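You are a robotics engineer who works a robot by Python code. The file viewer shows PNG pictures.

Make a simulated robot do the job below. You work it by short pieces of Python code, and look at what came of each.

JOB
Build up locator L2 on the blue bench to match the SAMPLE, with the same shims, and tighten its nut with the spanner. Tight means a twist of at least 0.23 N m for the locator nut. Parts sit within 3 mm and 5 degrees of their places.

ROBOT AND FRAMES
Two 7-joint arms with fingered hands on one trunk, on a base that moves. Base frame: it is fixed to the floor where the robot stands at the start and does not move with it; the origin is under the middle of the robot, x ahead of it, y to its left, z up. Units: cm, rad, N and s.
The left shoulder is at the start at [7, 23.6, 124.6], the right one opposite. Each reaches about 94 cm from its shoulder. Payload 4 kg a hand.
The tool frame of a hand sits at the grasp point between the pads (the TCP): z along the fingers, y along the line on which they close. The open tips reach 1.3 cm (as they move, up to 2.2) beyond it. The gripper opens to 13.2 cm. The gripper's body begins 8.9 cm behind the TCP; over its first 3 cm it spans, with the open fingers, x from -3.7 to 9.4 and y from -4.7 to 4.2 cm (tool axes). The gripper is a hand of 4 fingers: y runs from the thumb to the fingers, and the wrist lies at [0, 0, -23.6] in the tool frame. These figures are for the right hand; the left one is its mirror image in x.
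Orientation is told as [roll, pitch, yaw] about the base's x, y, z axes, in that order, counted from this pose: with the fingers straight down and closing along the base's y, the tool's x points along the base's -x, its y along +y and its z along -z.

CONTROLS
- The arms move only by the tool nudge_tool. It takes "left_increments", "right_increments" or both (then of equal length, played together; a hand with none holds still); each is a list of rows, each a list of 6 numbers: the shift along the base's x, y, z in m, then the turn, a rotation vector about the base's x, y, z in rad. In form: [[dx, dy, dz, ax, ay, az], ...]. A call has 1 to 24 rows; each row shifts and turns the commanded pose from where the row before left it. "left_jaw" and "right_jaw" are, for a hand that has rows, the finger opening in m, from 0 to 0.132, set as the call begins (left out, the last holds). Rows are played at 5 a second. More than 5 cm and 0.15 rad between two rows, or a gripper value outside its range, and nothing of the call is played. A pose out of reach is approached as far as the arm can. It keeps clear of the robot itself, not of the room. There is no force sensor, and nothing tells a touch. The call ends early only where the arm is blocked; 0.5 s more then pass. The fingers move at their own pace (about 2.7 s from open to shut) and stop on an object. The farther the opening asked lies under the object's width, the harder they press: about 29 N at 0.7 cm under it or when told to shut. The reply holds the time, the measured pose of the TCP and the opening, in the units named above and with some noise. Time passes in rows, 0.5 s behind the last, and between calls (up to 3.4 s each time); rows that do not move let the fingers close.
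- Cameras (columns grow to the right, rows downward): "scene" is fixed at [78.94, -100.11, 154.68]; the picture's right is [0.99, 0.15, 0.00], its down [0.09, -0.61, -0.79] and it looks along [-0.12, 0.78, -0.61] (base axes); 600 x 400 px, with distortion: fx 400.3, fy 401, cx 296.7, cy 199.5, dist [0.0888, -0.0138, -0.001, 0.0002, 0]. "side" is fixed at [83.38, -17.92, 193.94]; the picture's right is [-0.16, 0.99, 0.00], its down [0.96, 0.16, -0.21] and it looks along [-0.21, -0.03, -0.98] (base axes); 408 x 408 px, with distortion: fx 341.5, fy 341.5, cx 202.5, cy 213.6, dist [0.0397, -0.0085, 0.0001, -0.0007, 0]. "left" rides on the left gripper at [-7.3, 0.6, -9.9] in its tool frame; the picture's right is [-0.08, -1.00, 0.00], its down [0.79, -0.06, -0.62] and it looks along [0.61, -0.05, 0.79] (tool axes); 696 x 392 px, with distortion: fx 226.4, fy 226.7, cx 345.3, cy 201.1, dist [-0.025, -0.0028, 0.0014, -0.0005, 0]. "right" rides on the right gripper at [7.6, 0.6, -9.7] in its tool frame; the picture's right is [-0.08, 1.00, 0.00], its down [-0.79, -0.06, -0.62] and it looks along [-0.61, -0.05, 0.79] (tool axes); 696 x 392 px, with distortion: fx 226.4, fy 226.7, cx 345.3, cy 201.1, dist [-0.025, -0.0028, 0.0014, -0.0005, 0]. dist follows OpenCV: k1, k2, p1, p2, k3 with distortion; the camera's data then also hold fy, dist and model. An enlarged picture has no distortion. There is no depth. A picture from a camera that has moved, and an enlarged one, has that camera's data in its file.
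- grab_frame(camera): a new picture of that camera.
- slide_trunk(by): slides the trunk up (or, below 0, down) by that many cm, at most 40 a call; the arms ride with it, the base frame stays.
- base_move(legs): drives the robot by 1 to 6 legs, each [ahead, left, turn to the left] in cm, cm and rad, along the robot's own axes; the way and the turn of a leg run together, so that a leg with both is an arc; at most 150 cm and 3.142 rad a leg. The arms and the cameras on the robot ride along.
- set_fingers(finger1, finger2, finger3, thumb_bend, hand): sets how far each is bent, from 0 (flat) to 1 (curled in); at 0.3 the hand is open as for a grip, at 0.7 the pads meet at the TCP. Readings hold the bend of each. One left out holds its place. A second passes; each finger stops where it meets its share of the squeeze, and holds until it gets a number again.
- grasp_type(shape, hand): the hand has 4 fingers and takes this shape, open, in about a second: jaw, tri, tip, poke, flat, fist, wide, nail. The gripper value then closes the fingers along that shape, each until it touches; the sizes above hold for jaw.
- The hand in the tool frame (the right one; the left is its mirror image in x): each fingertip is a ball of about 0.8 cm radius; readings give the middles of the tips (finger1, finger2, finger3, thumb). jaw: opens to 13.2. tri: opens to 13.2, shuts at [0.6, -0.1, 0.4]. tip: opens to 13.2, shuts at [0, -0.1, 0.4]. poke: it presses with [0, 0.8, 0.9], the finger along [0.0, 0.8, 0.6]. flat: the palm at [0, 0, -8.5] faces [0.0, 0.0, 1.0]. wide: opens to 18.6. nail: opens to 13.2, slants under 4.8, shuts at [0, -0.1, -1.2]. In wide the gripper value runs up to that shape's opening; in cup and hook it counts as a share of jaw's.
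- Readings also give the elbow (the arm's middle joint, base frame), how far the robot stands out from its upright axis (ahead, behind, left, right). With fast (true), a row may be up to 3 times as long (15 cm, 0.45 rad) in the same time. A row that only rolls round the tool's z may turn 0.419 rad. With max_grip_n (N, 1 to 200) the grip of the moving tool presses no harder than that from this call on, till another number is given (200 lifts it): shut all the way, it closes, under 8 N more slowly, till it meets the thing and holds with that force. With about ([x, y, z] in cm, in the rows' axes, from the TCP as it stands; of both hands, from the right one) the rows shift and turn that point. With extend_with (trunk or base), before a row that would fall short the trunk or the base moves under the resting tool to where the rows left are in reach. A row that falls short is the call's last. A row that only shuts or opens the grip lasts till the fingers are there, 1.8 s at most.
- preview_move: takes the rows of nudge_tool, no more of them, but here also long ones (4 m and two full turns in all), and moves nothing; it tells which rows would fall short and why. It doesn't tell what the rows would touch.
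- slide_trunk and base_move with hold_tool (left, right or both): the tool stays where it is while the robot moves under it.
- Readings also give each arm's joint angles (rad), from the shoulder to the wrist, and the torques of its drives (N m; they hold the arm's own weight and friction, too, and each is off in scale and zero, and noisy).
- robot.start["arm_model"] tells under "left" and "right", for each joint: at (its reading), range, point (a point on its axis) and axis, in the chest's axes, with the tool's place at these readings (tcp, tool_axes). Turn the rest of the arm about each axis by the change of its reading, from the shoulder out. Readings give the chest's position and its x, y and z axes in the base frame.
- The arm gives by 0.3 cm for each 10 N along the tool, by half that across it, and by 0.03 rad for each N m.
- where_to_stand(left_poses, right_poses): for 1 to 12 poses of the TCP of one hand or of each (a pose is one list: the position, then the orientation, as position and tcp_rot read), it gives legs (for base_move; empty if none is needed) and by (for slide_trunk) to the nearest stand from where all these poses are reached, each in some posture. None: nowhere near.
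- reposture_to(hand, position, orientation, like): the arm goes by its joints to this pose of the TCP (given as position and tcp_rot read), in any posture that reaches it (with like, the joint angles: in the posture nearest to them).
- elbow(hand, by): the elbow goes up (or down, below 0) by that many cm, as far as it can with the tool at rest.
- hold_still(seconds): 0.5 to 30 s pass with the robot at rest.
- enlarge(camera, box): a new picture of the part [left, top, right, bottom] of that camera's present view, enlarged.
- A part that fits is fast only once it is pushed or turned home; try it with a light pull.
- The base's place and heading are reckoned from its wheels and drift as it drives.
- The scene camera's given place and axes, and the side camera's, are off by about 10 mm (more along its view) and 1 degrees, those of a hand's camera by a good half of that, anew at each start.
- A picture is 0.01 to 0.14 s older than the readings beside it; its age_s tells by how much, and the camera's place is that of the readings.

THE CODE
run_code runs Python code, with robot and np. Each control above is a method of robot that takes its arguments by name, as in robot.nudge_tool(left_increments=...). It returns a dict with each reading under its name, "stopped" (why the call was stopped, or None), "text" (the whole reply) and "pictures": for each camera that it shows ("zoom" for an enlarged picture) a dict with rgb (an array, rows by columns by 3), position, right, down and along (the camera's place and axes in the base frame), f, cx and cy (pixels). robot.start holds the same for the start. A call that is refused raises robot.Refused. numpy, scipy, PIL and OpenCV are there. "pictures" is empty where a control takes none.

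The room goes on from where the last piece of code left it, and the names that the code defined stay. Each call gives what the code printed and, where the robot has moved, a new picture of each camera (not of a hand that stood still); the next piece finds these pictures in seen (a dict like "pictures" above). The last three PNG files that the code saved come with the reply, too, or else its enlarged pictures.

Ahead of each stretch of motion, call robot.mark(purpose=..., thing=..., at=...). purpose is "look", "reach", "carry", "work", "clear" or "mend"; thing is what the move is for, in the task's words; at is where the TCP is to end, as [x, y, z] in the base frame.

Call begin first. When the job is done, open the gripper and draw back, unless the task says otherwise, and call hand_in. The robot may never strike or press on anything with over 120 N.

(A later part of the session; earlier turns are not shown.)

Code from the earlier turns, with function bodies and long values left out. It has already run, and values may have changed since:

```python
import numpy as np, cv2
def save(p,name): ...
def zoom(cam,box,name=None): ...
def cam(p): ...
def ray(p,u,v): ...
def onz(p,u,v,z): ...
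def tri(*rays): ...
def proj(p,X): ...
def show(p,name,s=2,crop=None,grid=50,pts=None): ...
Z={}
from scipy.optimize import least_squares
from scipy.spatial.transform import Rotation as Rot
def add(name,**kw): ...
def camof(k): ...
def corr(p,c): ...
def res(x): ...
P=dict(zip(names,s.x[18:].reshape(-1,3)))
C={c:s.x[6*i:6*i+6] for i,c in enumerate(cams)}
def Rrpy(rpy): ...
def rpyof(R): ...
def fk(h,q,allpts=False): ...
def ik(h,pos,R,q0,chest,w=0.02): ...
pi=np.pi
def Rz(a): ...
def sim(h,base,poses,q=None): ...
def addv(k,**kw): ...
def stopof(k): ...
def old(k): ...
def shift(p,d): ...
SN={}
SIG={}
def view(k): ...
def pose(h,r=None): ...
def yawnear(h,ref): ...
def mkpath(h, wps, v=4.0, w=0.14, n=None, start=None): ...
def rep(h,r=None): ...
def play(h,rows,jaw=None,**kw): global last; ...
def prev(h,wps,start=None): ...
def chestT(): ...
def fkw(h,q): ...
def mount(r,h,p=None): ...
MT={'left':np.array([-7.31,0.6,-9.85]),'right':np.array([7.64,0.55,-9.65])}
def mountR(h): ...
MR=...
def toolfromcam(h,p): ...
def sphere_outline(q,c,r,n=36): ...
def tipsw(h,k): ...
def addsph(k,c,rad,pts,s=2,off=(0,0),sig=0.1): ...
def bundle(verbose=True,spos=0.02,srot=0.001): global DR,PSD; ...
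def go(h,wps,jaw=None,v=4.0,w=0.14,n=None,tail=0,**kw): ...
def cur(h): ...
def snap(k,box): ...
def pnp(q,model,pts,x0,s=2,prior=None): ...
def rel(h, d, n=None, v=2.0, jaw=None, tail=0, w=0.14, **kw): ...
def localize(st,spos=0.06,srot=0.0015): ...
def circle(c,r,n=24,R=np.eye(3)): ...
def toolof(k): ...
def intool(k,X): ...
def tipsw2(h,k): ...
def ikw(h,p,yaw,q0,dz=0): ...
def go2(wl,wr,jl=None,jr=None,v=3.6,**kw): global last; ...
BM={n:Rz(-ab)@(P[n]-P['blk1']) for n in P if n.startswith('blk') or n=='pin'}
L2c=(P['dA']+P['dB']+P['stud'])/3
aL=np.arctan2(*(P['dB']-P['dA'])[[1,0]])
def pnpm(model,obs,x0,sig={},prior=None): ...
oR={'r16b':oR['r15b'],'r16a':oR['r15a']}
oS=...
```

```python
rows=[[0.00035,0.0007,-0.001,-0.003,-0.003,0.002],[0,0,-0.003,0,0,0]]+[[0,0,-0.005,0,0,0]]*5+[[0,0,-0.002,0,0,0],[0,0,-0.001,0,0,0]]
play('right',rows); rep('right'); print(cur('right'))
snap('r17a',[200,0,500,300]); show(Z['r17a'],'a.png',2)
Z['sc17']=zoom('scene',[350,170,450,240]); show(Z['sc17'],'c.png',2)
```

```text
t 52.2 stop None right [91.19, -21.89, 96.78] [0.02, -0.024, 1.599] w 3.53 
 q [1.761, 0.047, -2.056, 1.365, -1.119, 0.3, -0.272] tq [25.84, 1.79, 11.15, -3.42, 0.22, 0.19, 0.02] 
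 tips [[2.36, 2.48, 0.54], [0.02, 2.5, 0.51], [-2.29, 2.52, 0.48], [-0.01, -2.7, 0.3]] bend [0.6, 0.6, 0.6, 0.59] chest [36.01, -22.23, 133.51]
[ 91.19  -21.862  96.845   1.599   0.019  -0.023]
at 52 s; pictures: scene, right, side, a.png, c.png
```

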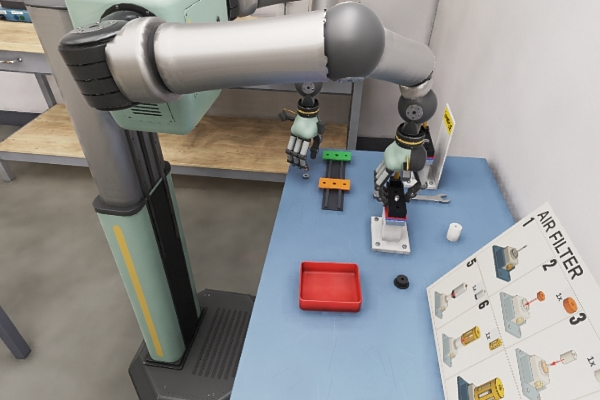

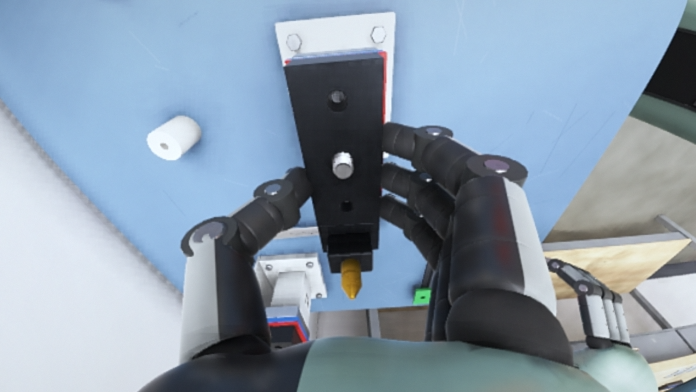

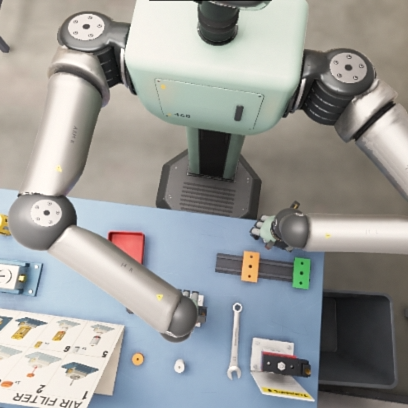

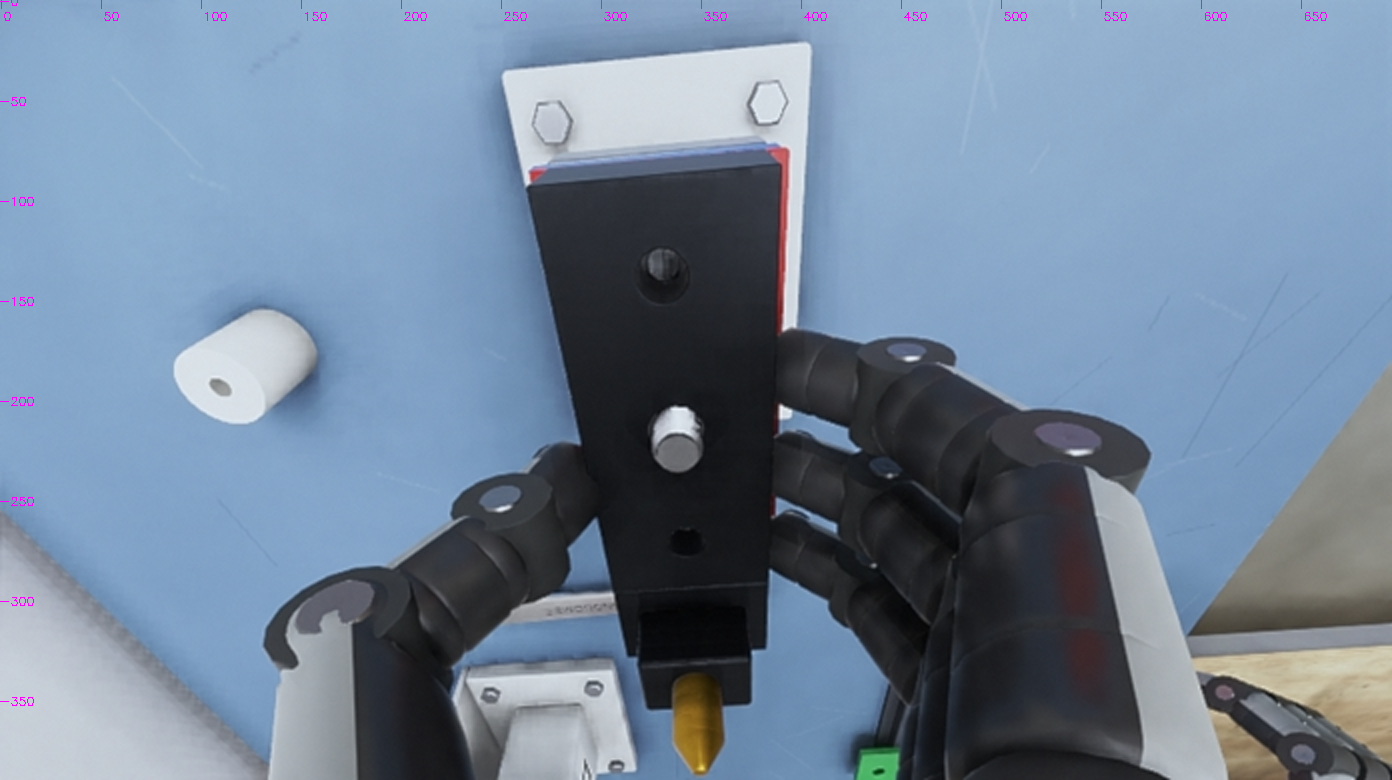

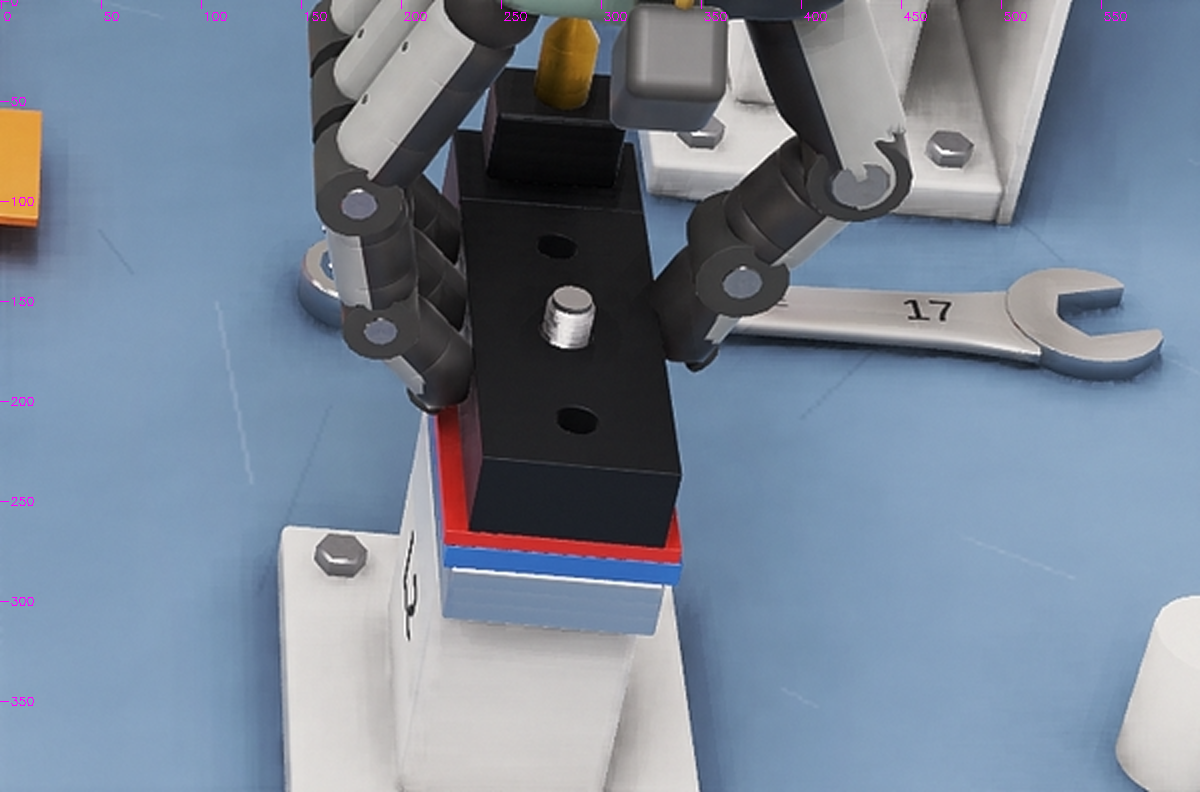

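```python
robot.mark(purpose='work',thing='locator block',at=[91.2,-21.86,96.65])
play('right',[[0,0,-0.0018,0,0,0]]); rep('right')
robot.mark(purpose='clear',thing='locator block',at=[71,-56,109])
play('right',[[0.]*6]*2,jaw=7.5)
c=cur('right')
prev('right',[[c[0],c[1],103.5,c[3]],[71,-56,109,1.0]])
```

```text
t 52.5 stop None right [91.2, -21.89, 96.75] [0.02, -0.024, 1.599] w 3.53 
 q [1.759, 0.047, -2.056, 1.363, -1.119, 0.3, -0.272] tq [24.49, 1.76, 9.71, -4.79, 0.57, -0.14, 0.02] 
 tips [[2.36, 2.48, 0.54], [0.02, 2.5, 0.51], [-2.29, 2.52, 0.48], [-0.01, -2.7, 0.3]] bend [0.6, 0.6, 0.6, 0.59] chest [36.05, -22.25, 133.51]
every row is in reach
right fingertips at the last pose, as now bent (base frame): [[65.9, -55.5, 108.5], [67.2, -53.6, 108.6], [68.4, -51.6, 108.6], [74.9, -58.5, 108.8]]
at 55 s; pictures: scene, right, side
```

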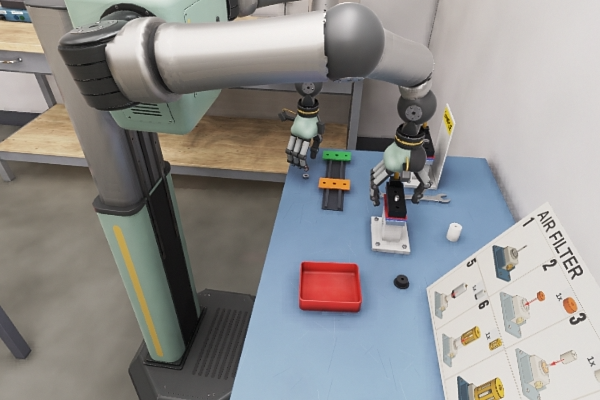

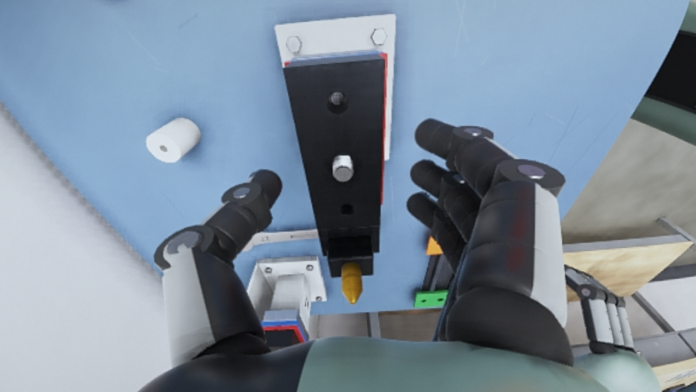

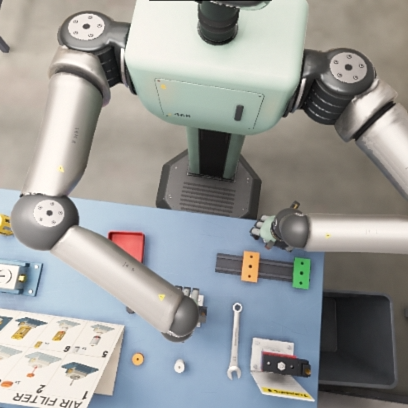

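```python
c=cur('right')
go('right',[[c[0]-.2,c[1]-1.0,102,c[3]],[71,-56,109,1.0]],v=4.0)
robot.mark(purpose='reach',thing='locator nut',at=[66.85,-0.58,84.8])
last=robot.grasp_type(shape='nail',hand='left'); rep('left'); print(last['text'])
Z['sc18']=zoom('scene',[355,175,445,235]); show(Z['sc18'],'a.png',2)
Z['sc18h']=zoom('scene',[255,110,355,195]); show(Z['sc18h'],'b.png',2)
snap('r18a',[280,250,420,345]); show(Z['r18a'],'c.png',2)
```

```text
t 58.0 stop None right [71.05, -56.13, 109.13] [0.007, -0.006, 1.002] w 7.35 
 q [2.405, 1.239, -2.246, 2.41, -1.466, 0.262, 0.084] tq [10.16, -11.76, 9.32, -3.29, 0.12, 0.08, 0.03] 
 tips [[2.22, 4.46, 0.53], [-0.04, 4.49, 0.5], [-2.3, 4.53, 0.54], [0.02, -4.66, 0.31]] bend [0.48, 0.48, 0.48, 0.48] chest [35.84, -22.49, 133.53]
 cam pose [ 70.943 -56.018 109.062   1.004   0.007  -0.006] err [-0.057 -0.018  0.062  0.004  0.007 -0.006]
t 58.9 stop None left [66.91, -0.51, 91.55] [0.001, -0.002, 2.643] w 13.06 
 q [1.67, 0.859, -2.169, 2.421, -1.157, -0.339, 0.983] tq [11.88, 1.29, 5.08, 2.04, 0.13, -0.12, -0.24] 
 tips [[-2.29, 9.59, -0.74], [-0.04, 7.2, 0.62], [2.26, 9.54, -0.58], [-0.05, -7.2, 0.5]] bend [0.07, 0.31, 0.1, 0.32] chest [35.85, -22.48, 133.53]
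time_s: 58.9
left_position: [66.91, -0.51, 91.55]
left_tcp_rot: [0.001, -0.002, 2.643]
left_grip_width: 13.06
left_shape: nail
left_bend: [0.07, 0.31, 0.1, 0.32]
left_fingertips: [[-2.29, 9.59, -0.74], [-0.04, 7.2, 0.62], [2.26, 9.54, -0.58], [-0.05, -7.2, 0.5]]
left_joint angles: [1.67, 0.859, -2.169, 2.421, -1.157, -0.339, 0.983]
left_joint torques: [11.88, 1.29, 5.08, 2.04, 0.13, -0.12, -0.24]
left_elbow: [67.6, 25.28, 134.02]
right_position: [71.09, -55.9, 109.16]
right_tcp_rot: [0.007, -0.006, 1.002]
right_grip_width: 7.35
right_shape: jaw
right_bend: [0.48, 0.48, 0.48, 0.48]
right_fingertips: [[2.22, 4.46, 0.53], [-0.04, 4.49, 0.5], [-2.3, 4.53, 0.54], [0.02, -4.66, 0.31]]
right_joint angles: [2.405, 1.237, -2.246, 2.41, -1.464, 0.264, 0.086]
right_joint torques: [10.74, -10.83, 9.08, -3.41, 0.01, 0.21, 0.04]
right_elbow: [52.69, -78.1, 142.44]
trunk travel left (down, up): [-81.5, 12.5]
robot x, y, heading: [35.83, -22.25, -0.009]
stands out: [42.9, 28.8, 56.0, 63.2]
chest position: [35.85, -22.48, 133.53]
chest axes: [[0.9999, -0.0103, -0.0026], [0.0103, 0.9999, 0.0004], [0.0026, -0.0005, 1.0]]
at 59 s; pictures: scene, right, left, side, a.png, b.png, c.png
```

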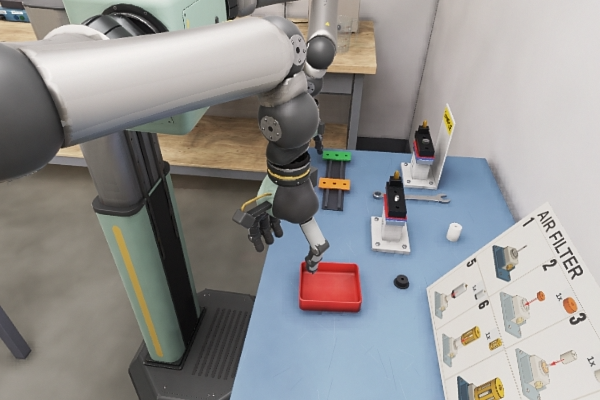

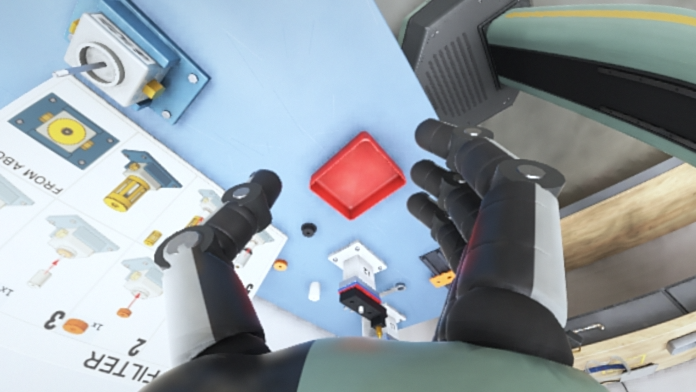

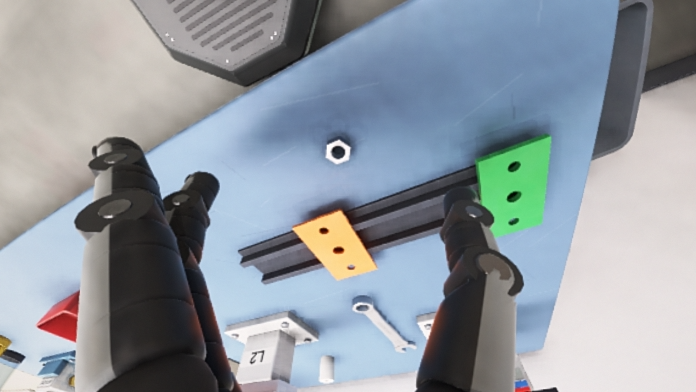

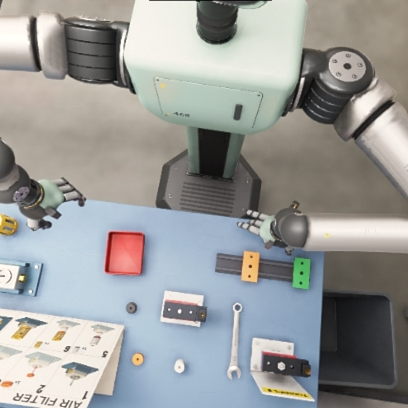

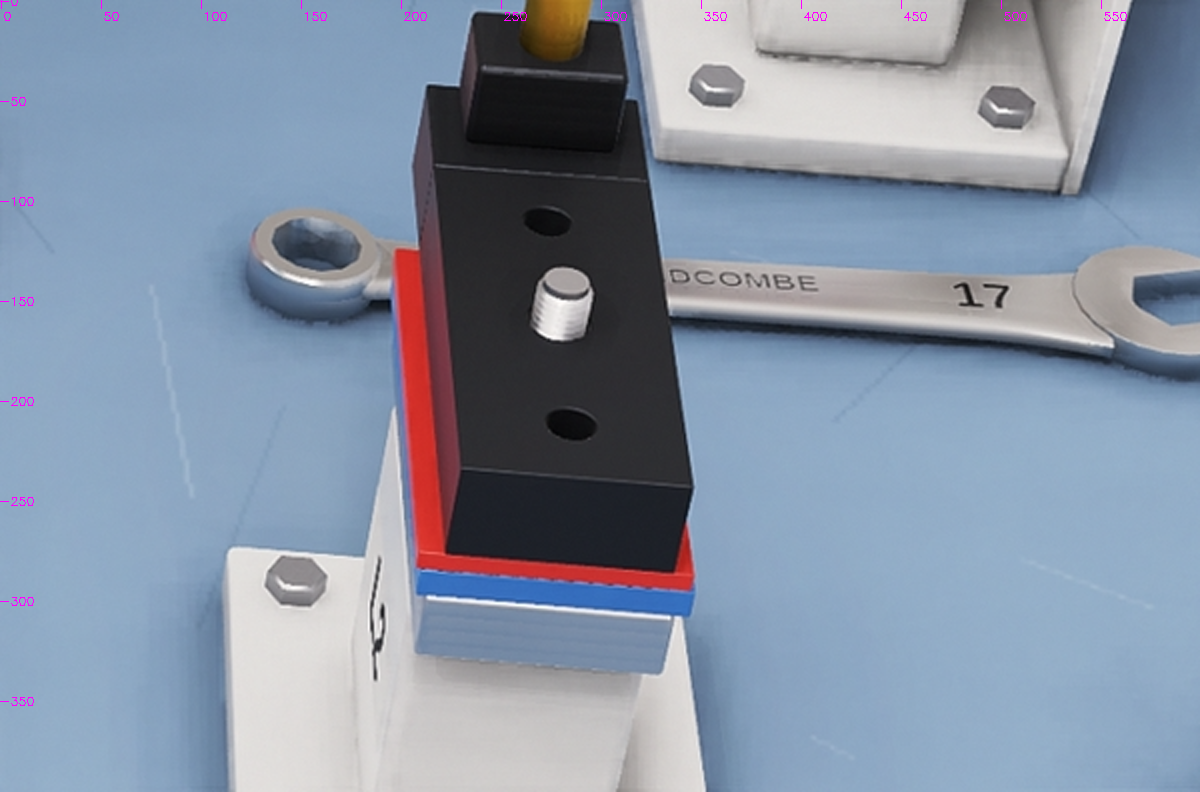

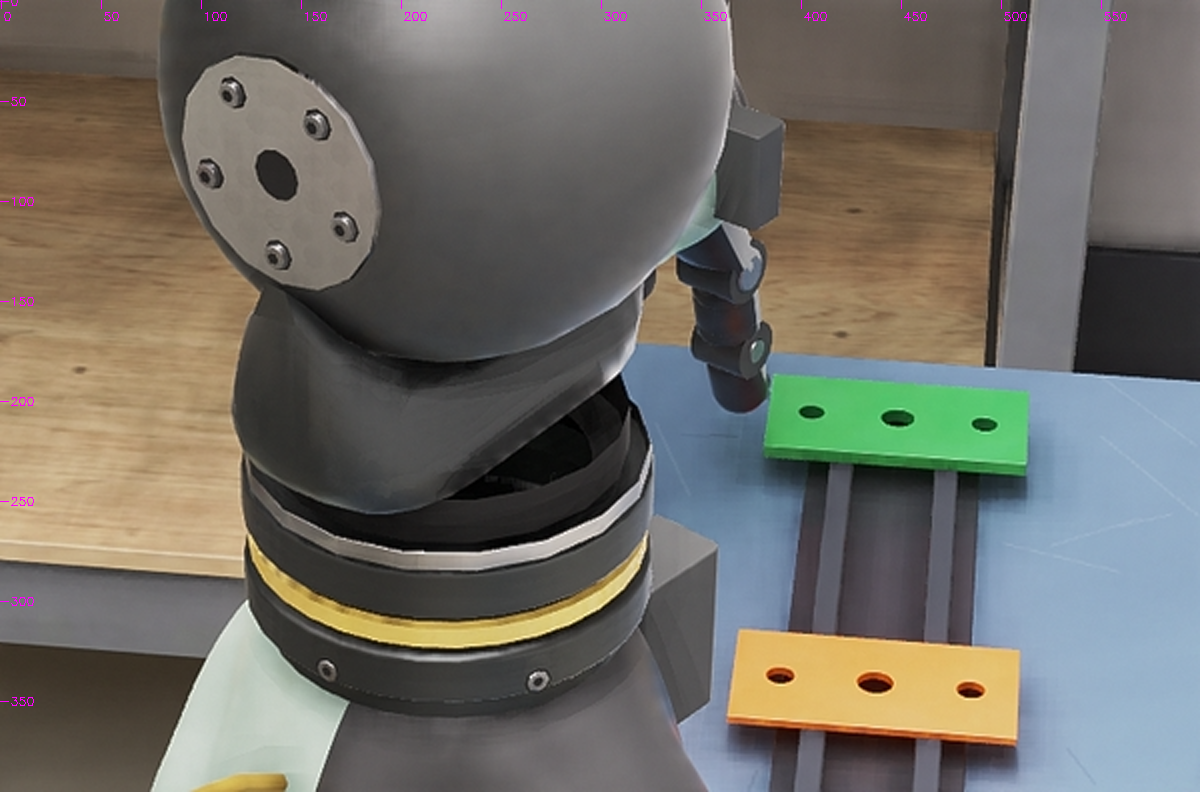

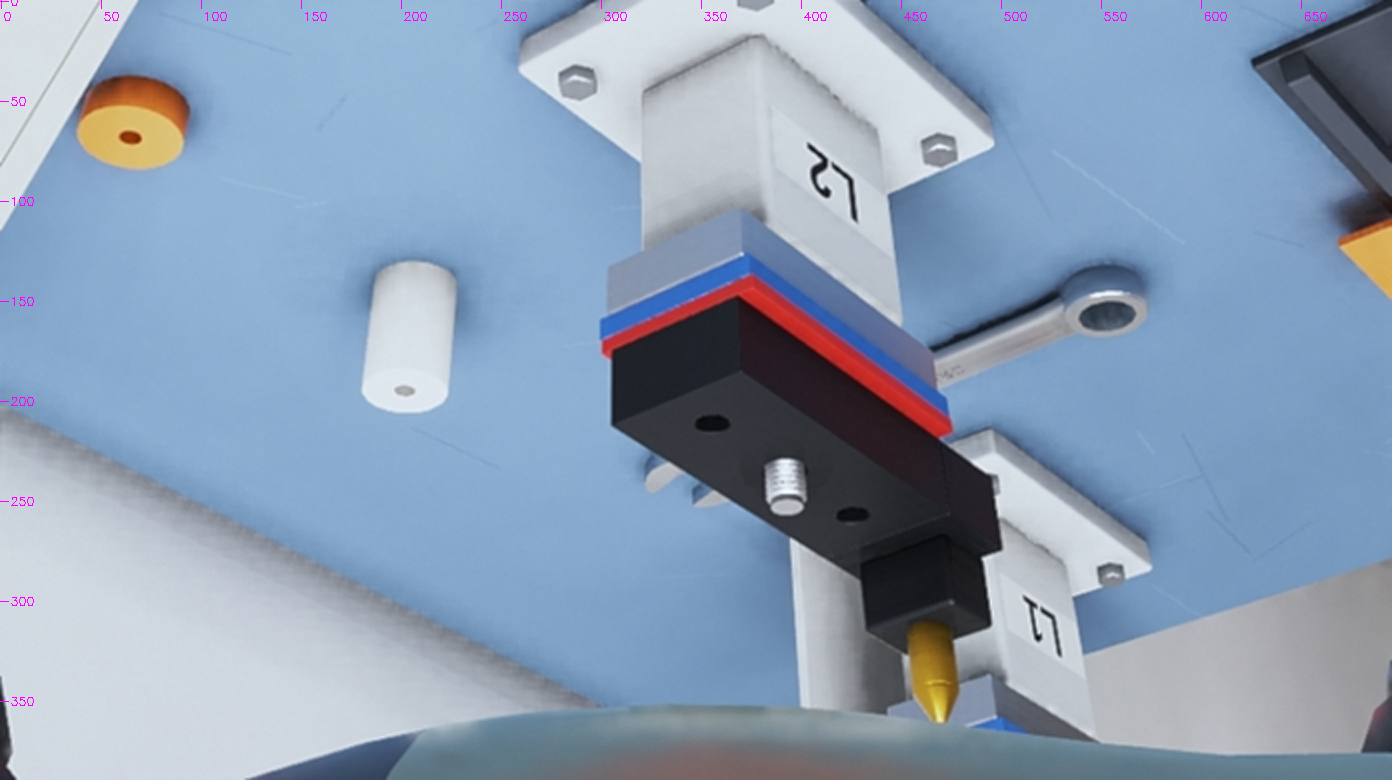

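```python
addv('r18a',b10=(578,87),b01=(940,155),stud=(787,505),ring=(1107,316),Sb01=(1111,578)); SIG['r18a']=1.2
nx,ny,nz=P['nut']
go('left',[[nx,ny,87.8,2.637]],jaw=2.7,n=9,max_grip_n=5)
snap('l19a',[215,110,475,256]); show(Z['l19a'],'a.png',2)
```

```text
t 61.2 stop None left [66.81, -0.49, 87.95] [0.0, 0.003, 2.634] w 3.12 
 q [1.574, 0.84, -2.192, 2.349, -1.098, -0.426, 0.909] tq [11.43, 1.77, 5.2, 2.3, 0.14, -0.19, -0.21] 
 tips [[-2.29, 10.27, -1.14], [-0.06, 2.28, -1.02], [2.34, 10.35, -1.23], [-0.02, -2.55, -1.26]] bend [0.01, 0.67, 0.0, 0.5] chest [35.86, -22.48, 133.53]
 cam pose [66.837 -0.553 87.929  2.633  0.     0.003] err [ 0.     0.033  0.129 -0.004  0.     0.003]
at 61 s; pictures: scene, left, side, a.png
```

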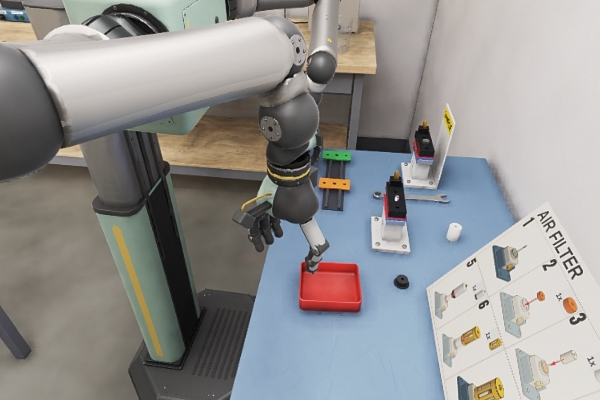

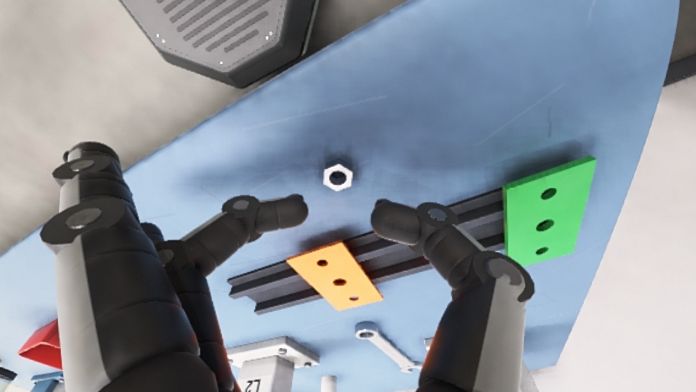

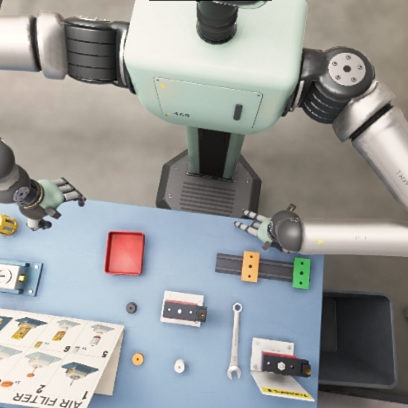

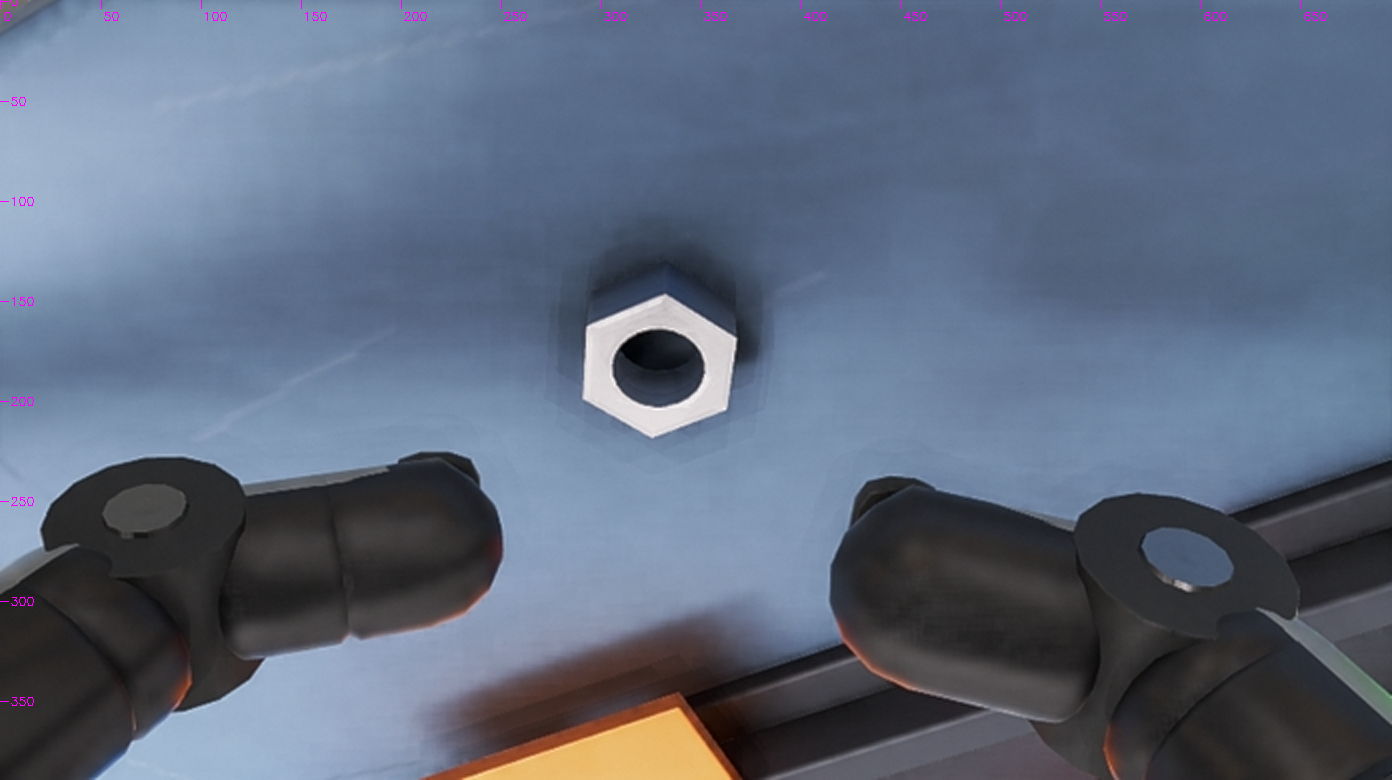

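```python
addv('l19a',nut=(659,368))
bundle(False,spos=0.05,srot=0.0012)
print(P['nut'],PSD['nut'],intool('l19a',P['nut']),SN['l19'],P['blkb00'],P['blk1'])
def toolray(k,X,Y,s=2):
    T,R=toolof(k); o,d=ray(view(k),(X+.5)/s-.5,(Y+.5)/s-.5); return (o-T)@R,d@R
def onplane(k,X,Y,ax,val):
    o,d=toolray(k,X,Y); return o+d*(val-o[ax])/d[ax]
for pt in [(470,457),(478,478),(872,480),(855,500)]:
    print(pt,[onplane('l19a',*pt,0,x) for x in (-.55,-.35,0)])
q=view('l19a'); W=np.array([onz(q,X/2-.25,Y/2-.25,P['nut'][2]) for X,Y in [(665,294),(737,338),(728,409),(653,437),(583,398),(586,326)]]); d=W-W.mean(0)
print(W.mean(0),np.linalg.norm(d,axis=1),np.degrees(np.arctan2(d[:,1],d[:,0]))%60)
o,dd=ray(q,665/2,262/2); w=W[0]; t=((w-o)[:2]@dd[:2])/(dd[:2]@dd[:2]); print('nut bottom',o+t*dd)
print('bore',np.linalg.norm(onz(q,612/2,368/2,P['nut'][2])-onz(q,706/2,368/2,P['nut'][2])))
```

```text
[66.836 -0.571 85.766] [0.029 0.029 0.057] [-0.019 -0.043  2.174] [-0.054  0.016  0.001 -0.    -0.    -0.   ] [ 67.898 -59.863  85.045] [ 72.598 -58.553  86.993]
(470, 457) [array([-0.55 ,  1.753, -0.442]), array([-0.35 ,  1.794, -0.179]), array([0.   , 1.865, 0.281])]
(478, 478) [array([-0.55 ,  1.637, -0.755]), array([-0.35 ,  1.674, -0.501]), array([ 0.   ,  1.74 , -0.057])]
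(872, 480) [array([-0.55 , -2.114, -0.407]), array([-0.35 , -2.184, -0.143]), array([ 0.   , -2.308,  0.318])]
(855, 500) [array([-0.55 , -1.907, -0.737]), array([-0.35 , -1.972, -0.483]), array([ 0.   , -2.085, -0.038])]
[66.842 -0.571 85.766] [0.98  0.984 0.994 0.981 0.986 0.991] [30.758 30.187 30.638 30.739 30.039 30.557]
nut bottom [65.987 -0.093 85.03 ]
bore 1.0874998990178746
at 61 s; pictures: none, as the robot has not moved
```

```python
play('left',[[-0.0002,-0.0003,-0.008,0,0,-0.005],[0,0,-0.011,0,0,0],[0,0,-0.008,0,0,0],[0,0,-0.004,0,0,0]]); rep('left'); print(cur('left'))
snap('l20a',[255,160,435,261]); show(Z['l20a'],'a.png',2)
play('left',[[0.]*6],jaw=0,max_grip_n=5); rep('left'); print(cur('left'))
snap('l21a',[255,160,435,261]); show(Z['l21a'],'b.png',2)
```

```text
t 62.4 stop None left [66.73, -0.57, 84.88] [-0.003, 0.002, 2.626] w 2.69 
 q [1.457, 0.841, -2.161, 2.278, -1.072, -0.487, 0.829] tq [10.96, 2.26, 4.85, 3.03, 0.17, -0.13, -0.16] 
 tips [[-2.29, 10.27, -1.14], [-0.06, 2.28, -1.02], [2.32, 10.26, -1.26], [0.02, -2.43, -1.15]] bend [0.0, 0.67, 0.01, 0.5] chest [35.88, -22.4, 133.32]
[66.701 -0.588 84.814  2.626 -0.002  0.002]
t 63.9 stop None left [66.76, -0.65, 84.79] [0.002, 0.005, 2.627] w 1.31 
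 q [1.457, 0.845, -2.159, 2.279, -1.068, -0.485, 0.826] tq [12.01, 2.49, 4.83, 2.98, -0.01, -0.16, -0.21] 
 tips [[-2.25, 9.41, -0.56], [-0.01, 1.32, -1.12], [2.25, 9.82, -0.79], [-0.05, -1.63, -1.28]] bend [0.1, 0.72, 0.06, 0.55] chest [35.87, -22.42, 133.32]
[66.715 -0.668 84.813  2.626  0.002  0.005]
at 64 s; pictures: scene, left, side, a.png, b.png
```

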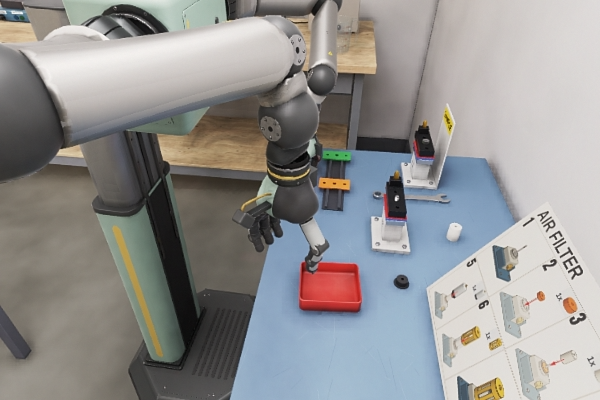

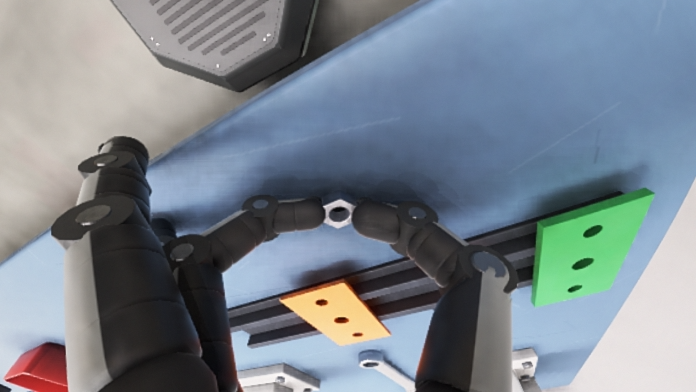

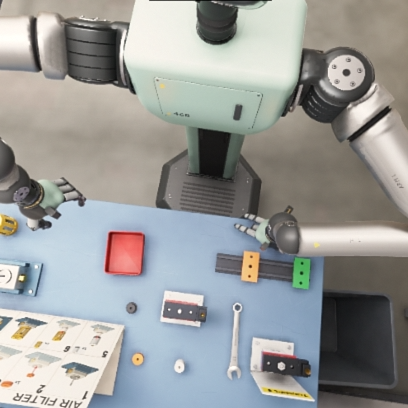

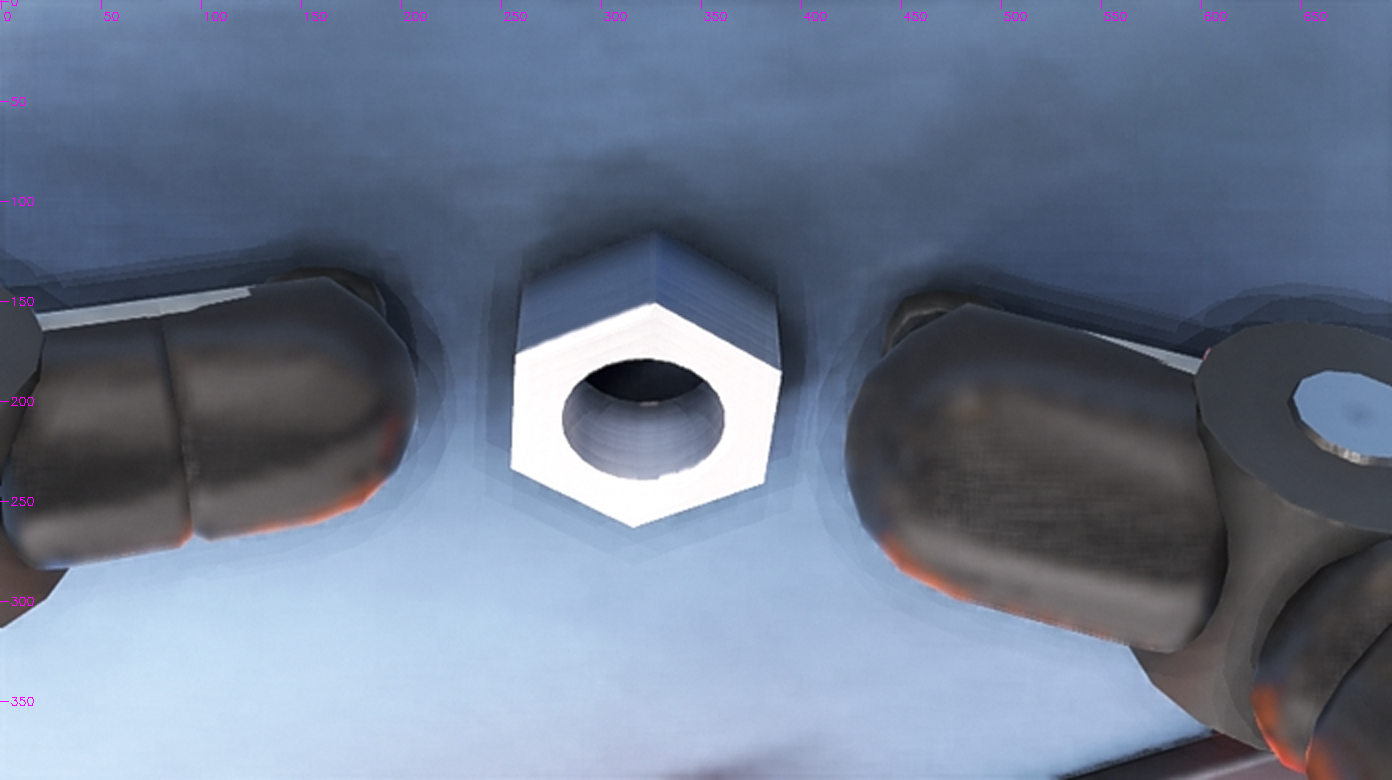

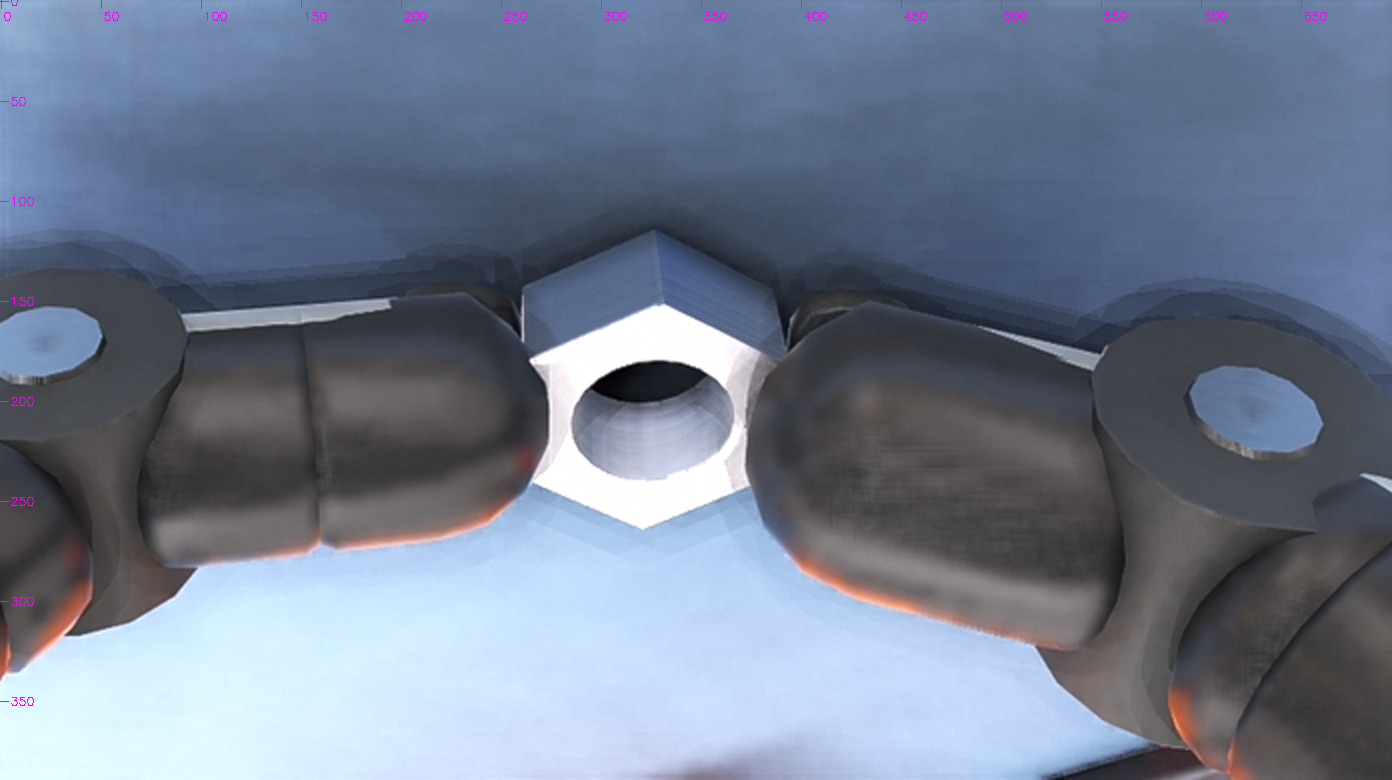

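```python
robot.mark(purpose='carry',thing='locator nut',at=[91.34,-23.3,97.6])
play('left',[[0,0,0.008,0,0,0]]*4); rep('left'); print(cur('left'))
snap('l22a',[282,180,398,245]); show(Z['l22a'],'a.png',2)
snap('l22b',[40,120,560,392]); show(Z['l22b'],'b.png',2)
```

```text
t 65.1 stop None left [66.73, -0.44, 87.9] [0.0, 0.005, 2.627] w 1.21 
 q [1.527, 0.867, -2.128, 2.353, -1.145, -0.433, 0.895] tq [11.36, 1.39, 4.88, 2.35, 0.04, 0.0, -0.17] 
 tips [[-2.28, 8.3, 0.08], [0.01, 1.29, -1.14], [2.33, 9.25, -0.31], [-0.05, -1.63, -1.28]] bend [0.22, 0.73, 0.12, 0.55] chest [35.88, -22.41, 133.32]
[66.712 -0.517 87.979  2.625 -0.     0.004]
at 65 s; pictures: scene, left, side, a.png, b.png
```

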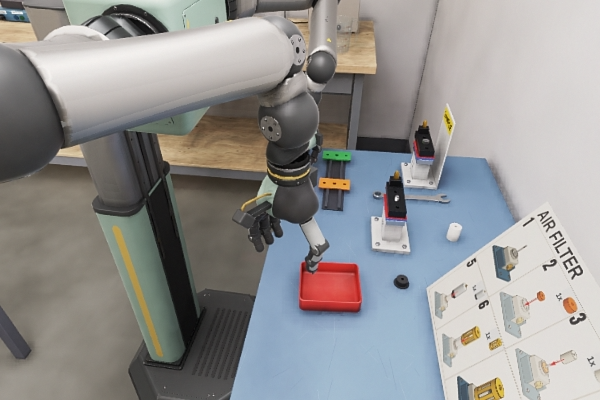

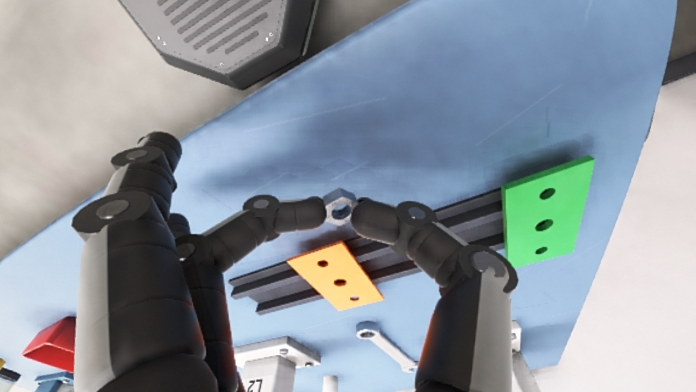

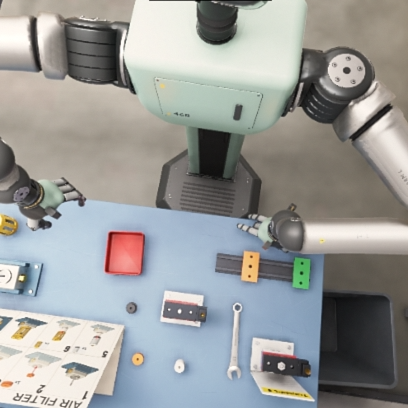

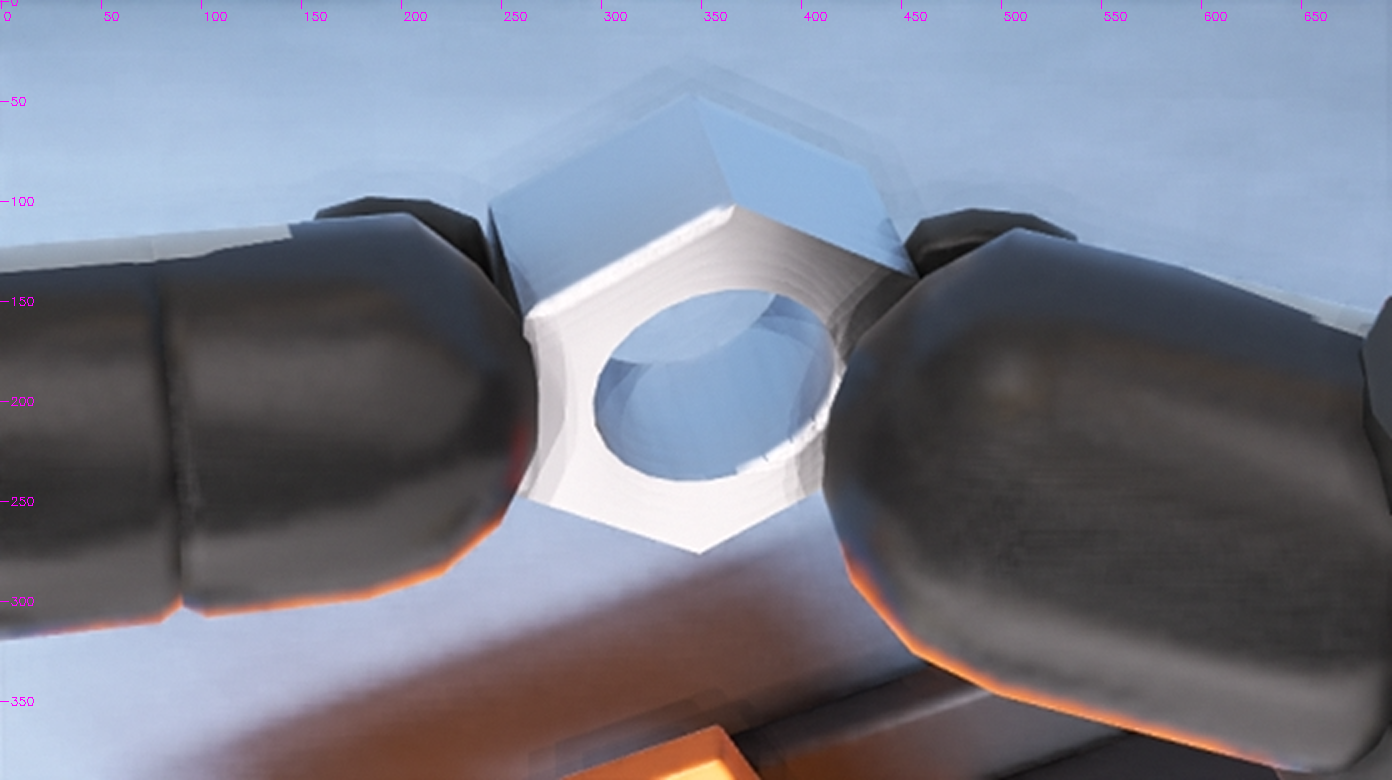

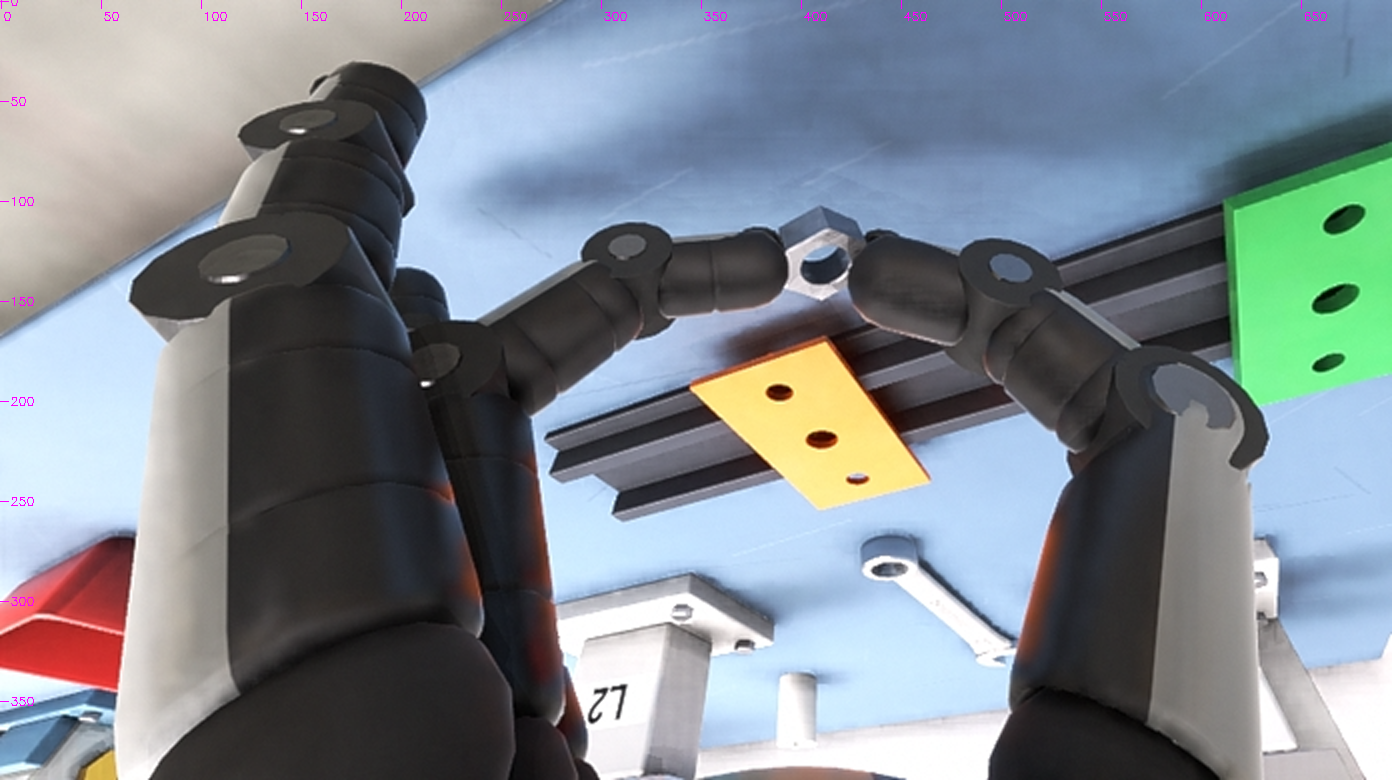

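```python
RN=0.9815; HN=0.8
NM={}
for i in range(6):
    NM['t%d'%i]=np.array([RN*np.cos(i*pi/3),RN*np.sin(i*pi/3),0]); NM['b%d'%i]=NM['t%d'%i]-[0,0,HN]
NM['c']=np.zeros(3)
def toolcam(k):
    # camera of a hand picture, given in a frame that rides with the tool: x to the camera's side, y to the thumb's.., z up
    h='left' if k[0]=='l' else 'right'
    q=dict(Z[k]); R0=Rrpy([0,0,0]); q['position']=R0@MT[h]; q['right'],q['down'],q['along']=(R0@MR[h]).T
    return corr(q,C[h])
def nutpose(k,pts,x0=[0,0,1,0,0,0]):
    x=pnp(toolcam(k),NM,pts,x0); R=Rot.from_euler('xyz',x[3:]).as_matrix(); print('  up',R[:,2],'bottom',x[:3]+R@[0,0,-HN]); return x,R
nutpose('l20a',dict(t0=(655,302),t1=(515,354),t2=(511,468),t3=(634,527),t4=(765,483),t5=(781,371),b0=(656,232),b1=(523,282),b5=(777,297),c=(643,419)))
nutpose('l21a',dict(t0=(662,304),t1=(530,360),t3=(643,529),b0=(654,230),b1=(523,286),b5=(774,290),c=(654,421)))
xn,Rn=nutpose('l22a',dict(t0=(735,205),t1=(525,320),t2=(521,494),t3=(700,553),b0=(692,91),b1=(489,206),b5=(868,170),c=(715,385)))
```

```text
pnp [-0.133 -0.102  0.961 -0.006  0.013  0.001] sd [0.025 0.004 0.03  0.007 0.008 0.005] maxres px 1.4486171855013055
  up [0.013 0.006 1.   ] bottom [-0.144 -0.108  0.161]
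 pnp [-0.172 -0.169  0.909  0.078  0.016  0.002] sd [0.033 0.004 0.041 0.008 0.009 0.006] maxres px 1.8720387996744992
  up [ 0.016 -0.078  0.997] bottom [-0.185 -0.107  0.111]
 pnp [-0.148 -0.287  0.76   0.241  0.006  0.007] sd [0.019 0.002 0.024 0.005 0.005 0.004] maxres px 1.7863953430008621
  up [ 0.007 -0.238  0.971] bottom [-0.154 -0.097 -0.017]
at 65 s; pictures: none, as the robot has not moved
```

```python
def onpl(k,X,Y,ax,val):
    q=toolcam(k); o,d=ray(q,(X+.5)/2-.5,(Y+.5)/2-.5); return o+d*(val-o[ax])/d[ax]
print('nail: finger DIP',onpl('l22b',627,247,0,.95),'PIP',onpl('l22b',437,357,0,1.0),'thumb IP',onpl('l22b',1011,265,0,1.1),'MP',onpl('l22b',1194,392,0,1.2))
print('   discs',onpl('l22b',582,250,0,.9),onpl('l22b',672,245,0,.9),onpl('l22b',1268,437,0,1.15),onpl('l22b',1112,380,0,1.15))
print('unused f1 DIP',onpl('l22b',309,121,0,3.25),'PIP',onpl('l22b',243,258,0,3.3))
print('jaw3.6: f1 DIP',onpl('r14a',922,318,0,-3.25),'PIP',onpl('r14a',1098,412,0,-3.3),'edge',onpl('r14a',1188,432,0,-3.25),'thumb IP',onpl('r14a',483,477,0,-1.1),'MP',onpl('r14a',305,594,0,-1.2),'edge',onpl('r14a',227,635,0,-1.15))
print('jaw5.0: f1 DIP',onpl('l13b',70,103,0,3.25),'thumb IP',onpl('l13b',695,292,0,1.1),'MP',onpl('l13b',897,460,0,1.2))
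print('jaw6.0: f1 DIP',onpl('r13a',993,318,0,-3.25),'PIP',onpl('r13a',1165,422,0,-3.3),'thumb IP',onpl('r13a',430,481,0,-1.1),'MP',onpl('r13a',258,612,0,-1.2))
print('jaw10.8: f1 DIP',onpl('l2f',478,184,0,3.25),'PIP',onpl('l2f',168,492,0,3.3))
```

```text
nail: finger DIP [0.95  3.334 1.827] PIP [1.    5.164 4.455] thumb IP [ 1.1   -3.583  1.871] MP [ 1.2   -5.54   4.623]
   discs [0.9   4.088 1.921] [0.9   2.593 1.637] [ 1.15  -6.268  5.288] [ 1.15  -4.403  4.434]
unused f1 DIP [3.25  7.329 2.2  ] PIP [3.3   5.922 5.131]
jaw3.6: f1 DIP [-3.25   3.995  1.315] PIP [-3.3    4.961  4.507] edge [-3.25   5.678  4.95 ] thumb IP [-1.1   -3.416  1.737] MP [-1.2   -5.196  4.554] edge [-1.15  -5.966  5.203]
jaw5.0: f1 DIP [3.25  4.519 1.421] thumb IP [ 1.1   -3.982  1.731] MP [ 1.2   -5.451  4.664]
jaw6.0: f1 DIP [-3.25   4.992  1.516] PIP [-3.3    5.51   4.803] thumb IP [-1.1   -4.366  1.758] MP [-1.2   -5.709  4.857]
jaw10.8: f1 DIP [3.25  6.374 1.863] PIP [3.3   5.859 5.086]
at 65 s; pictures: none, as the robot has not moved
```

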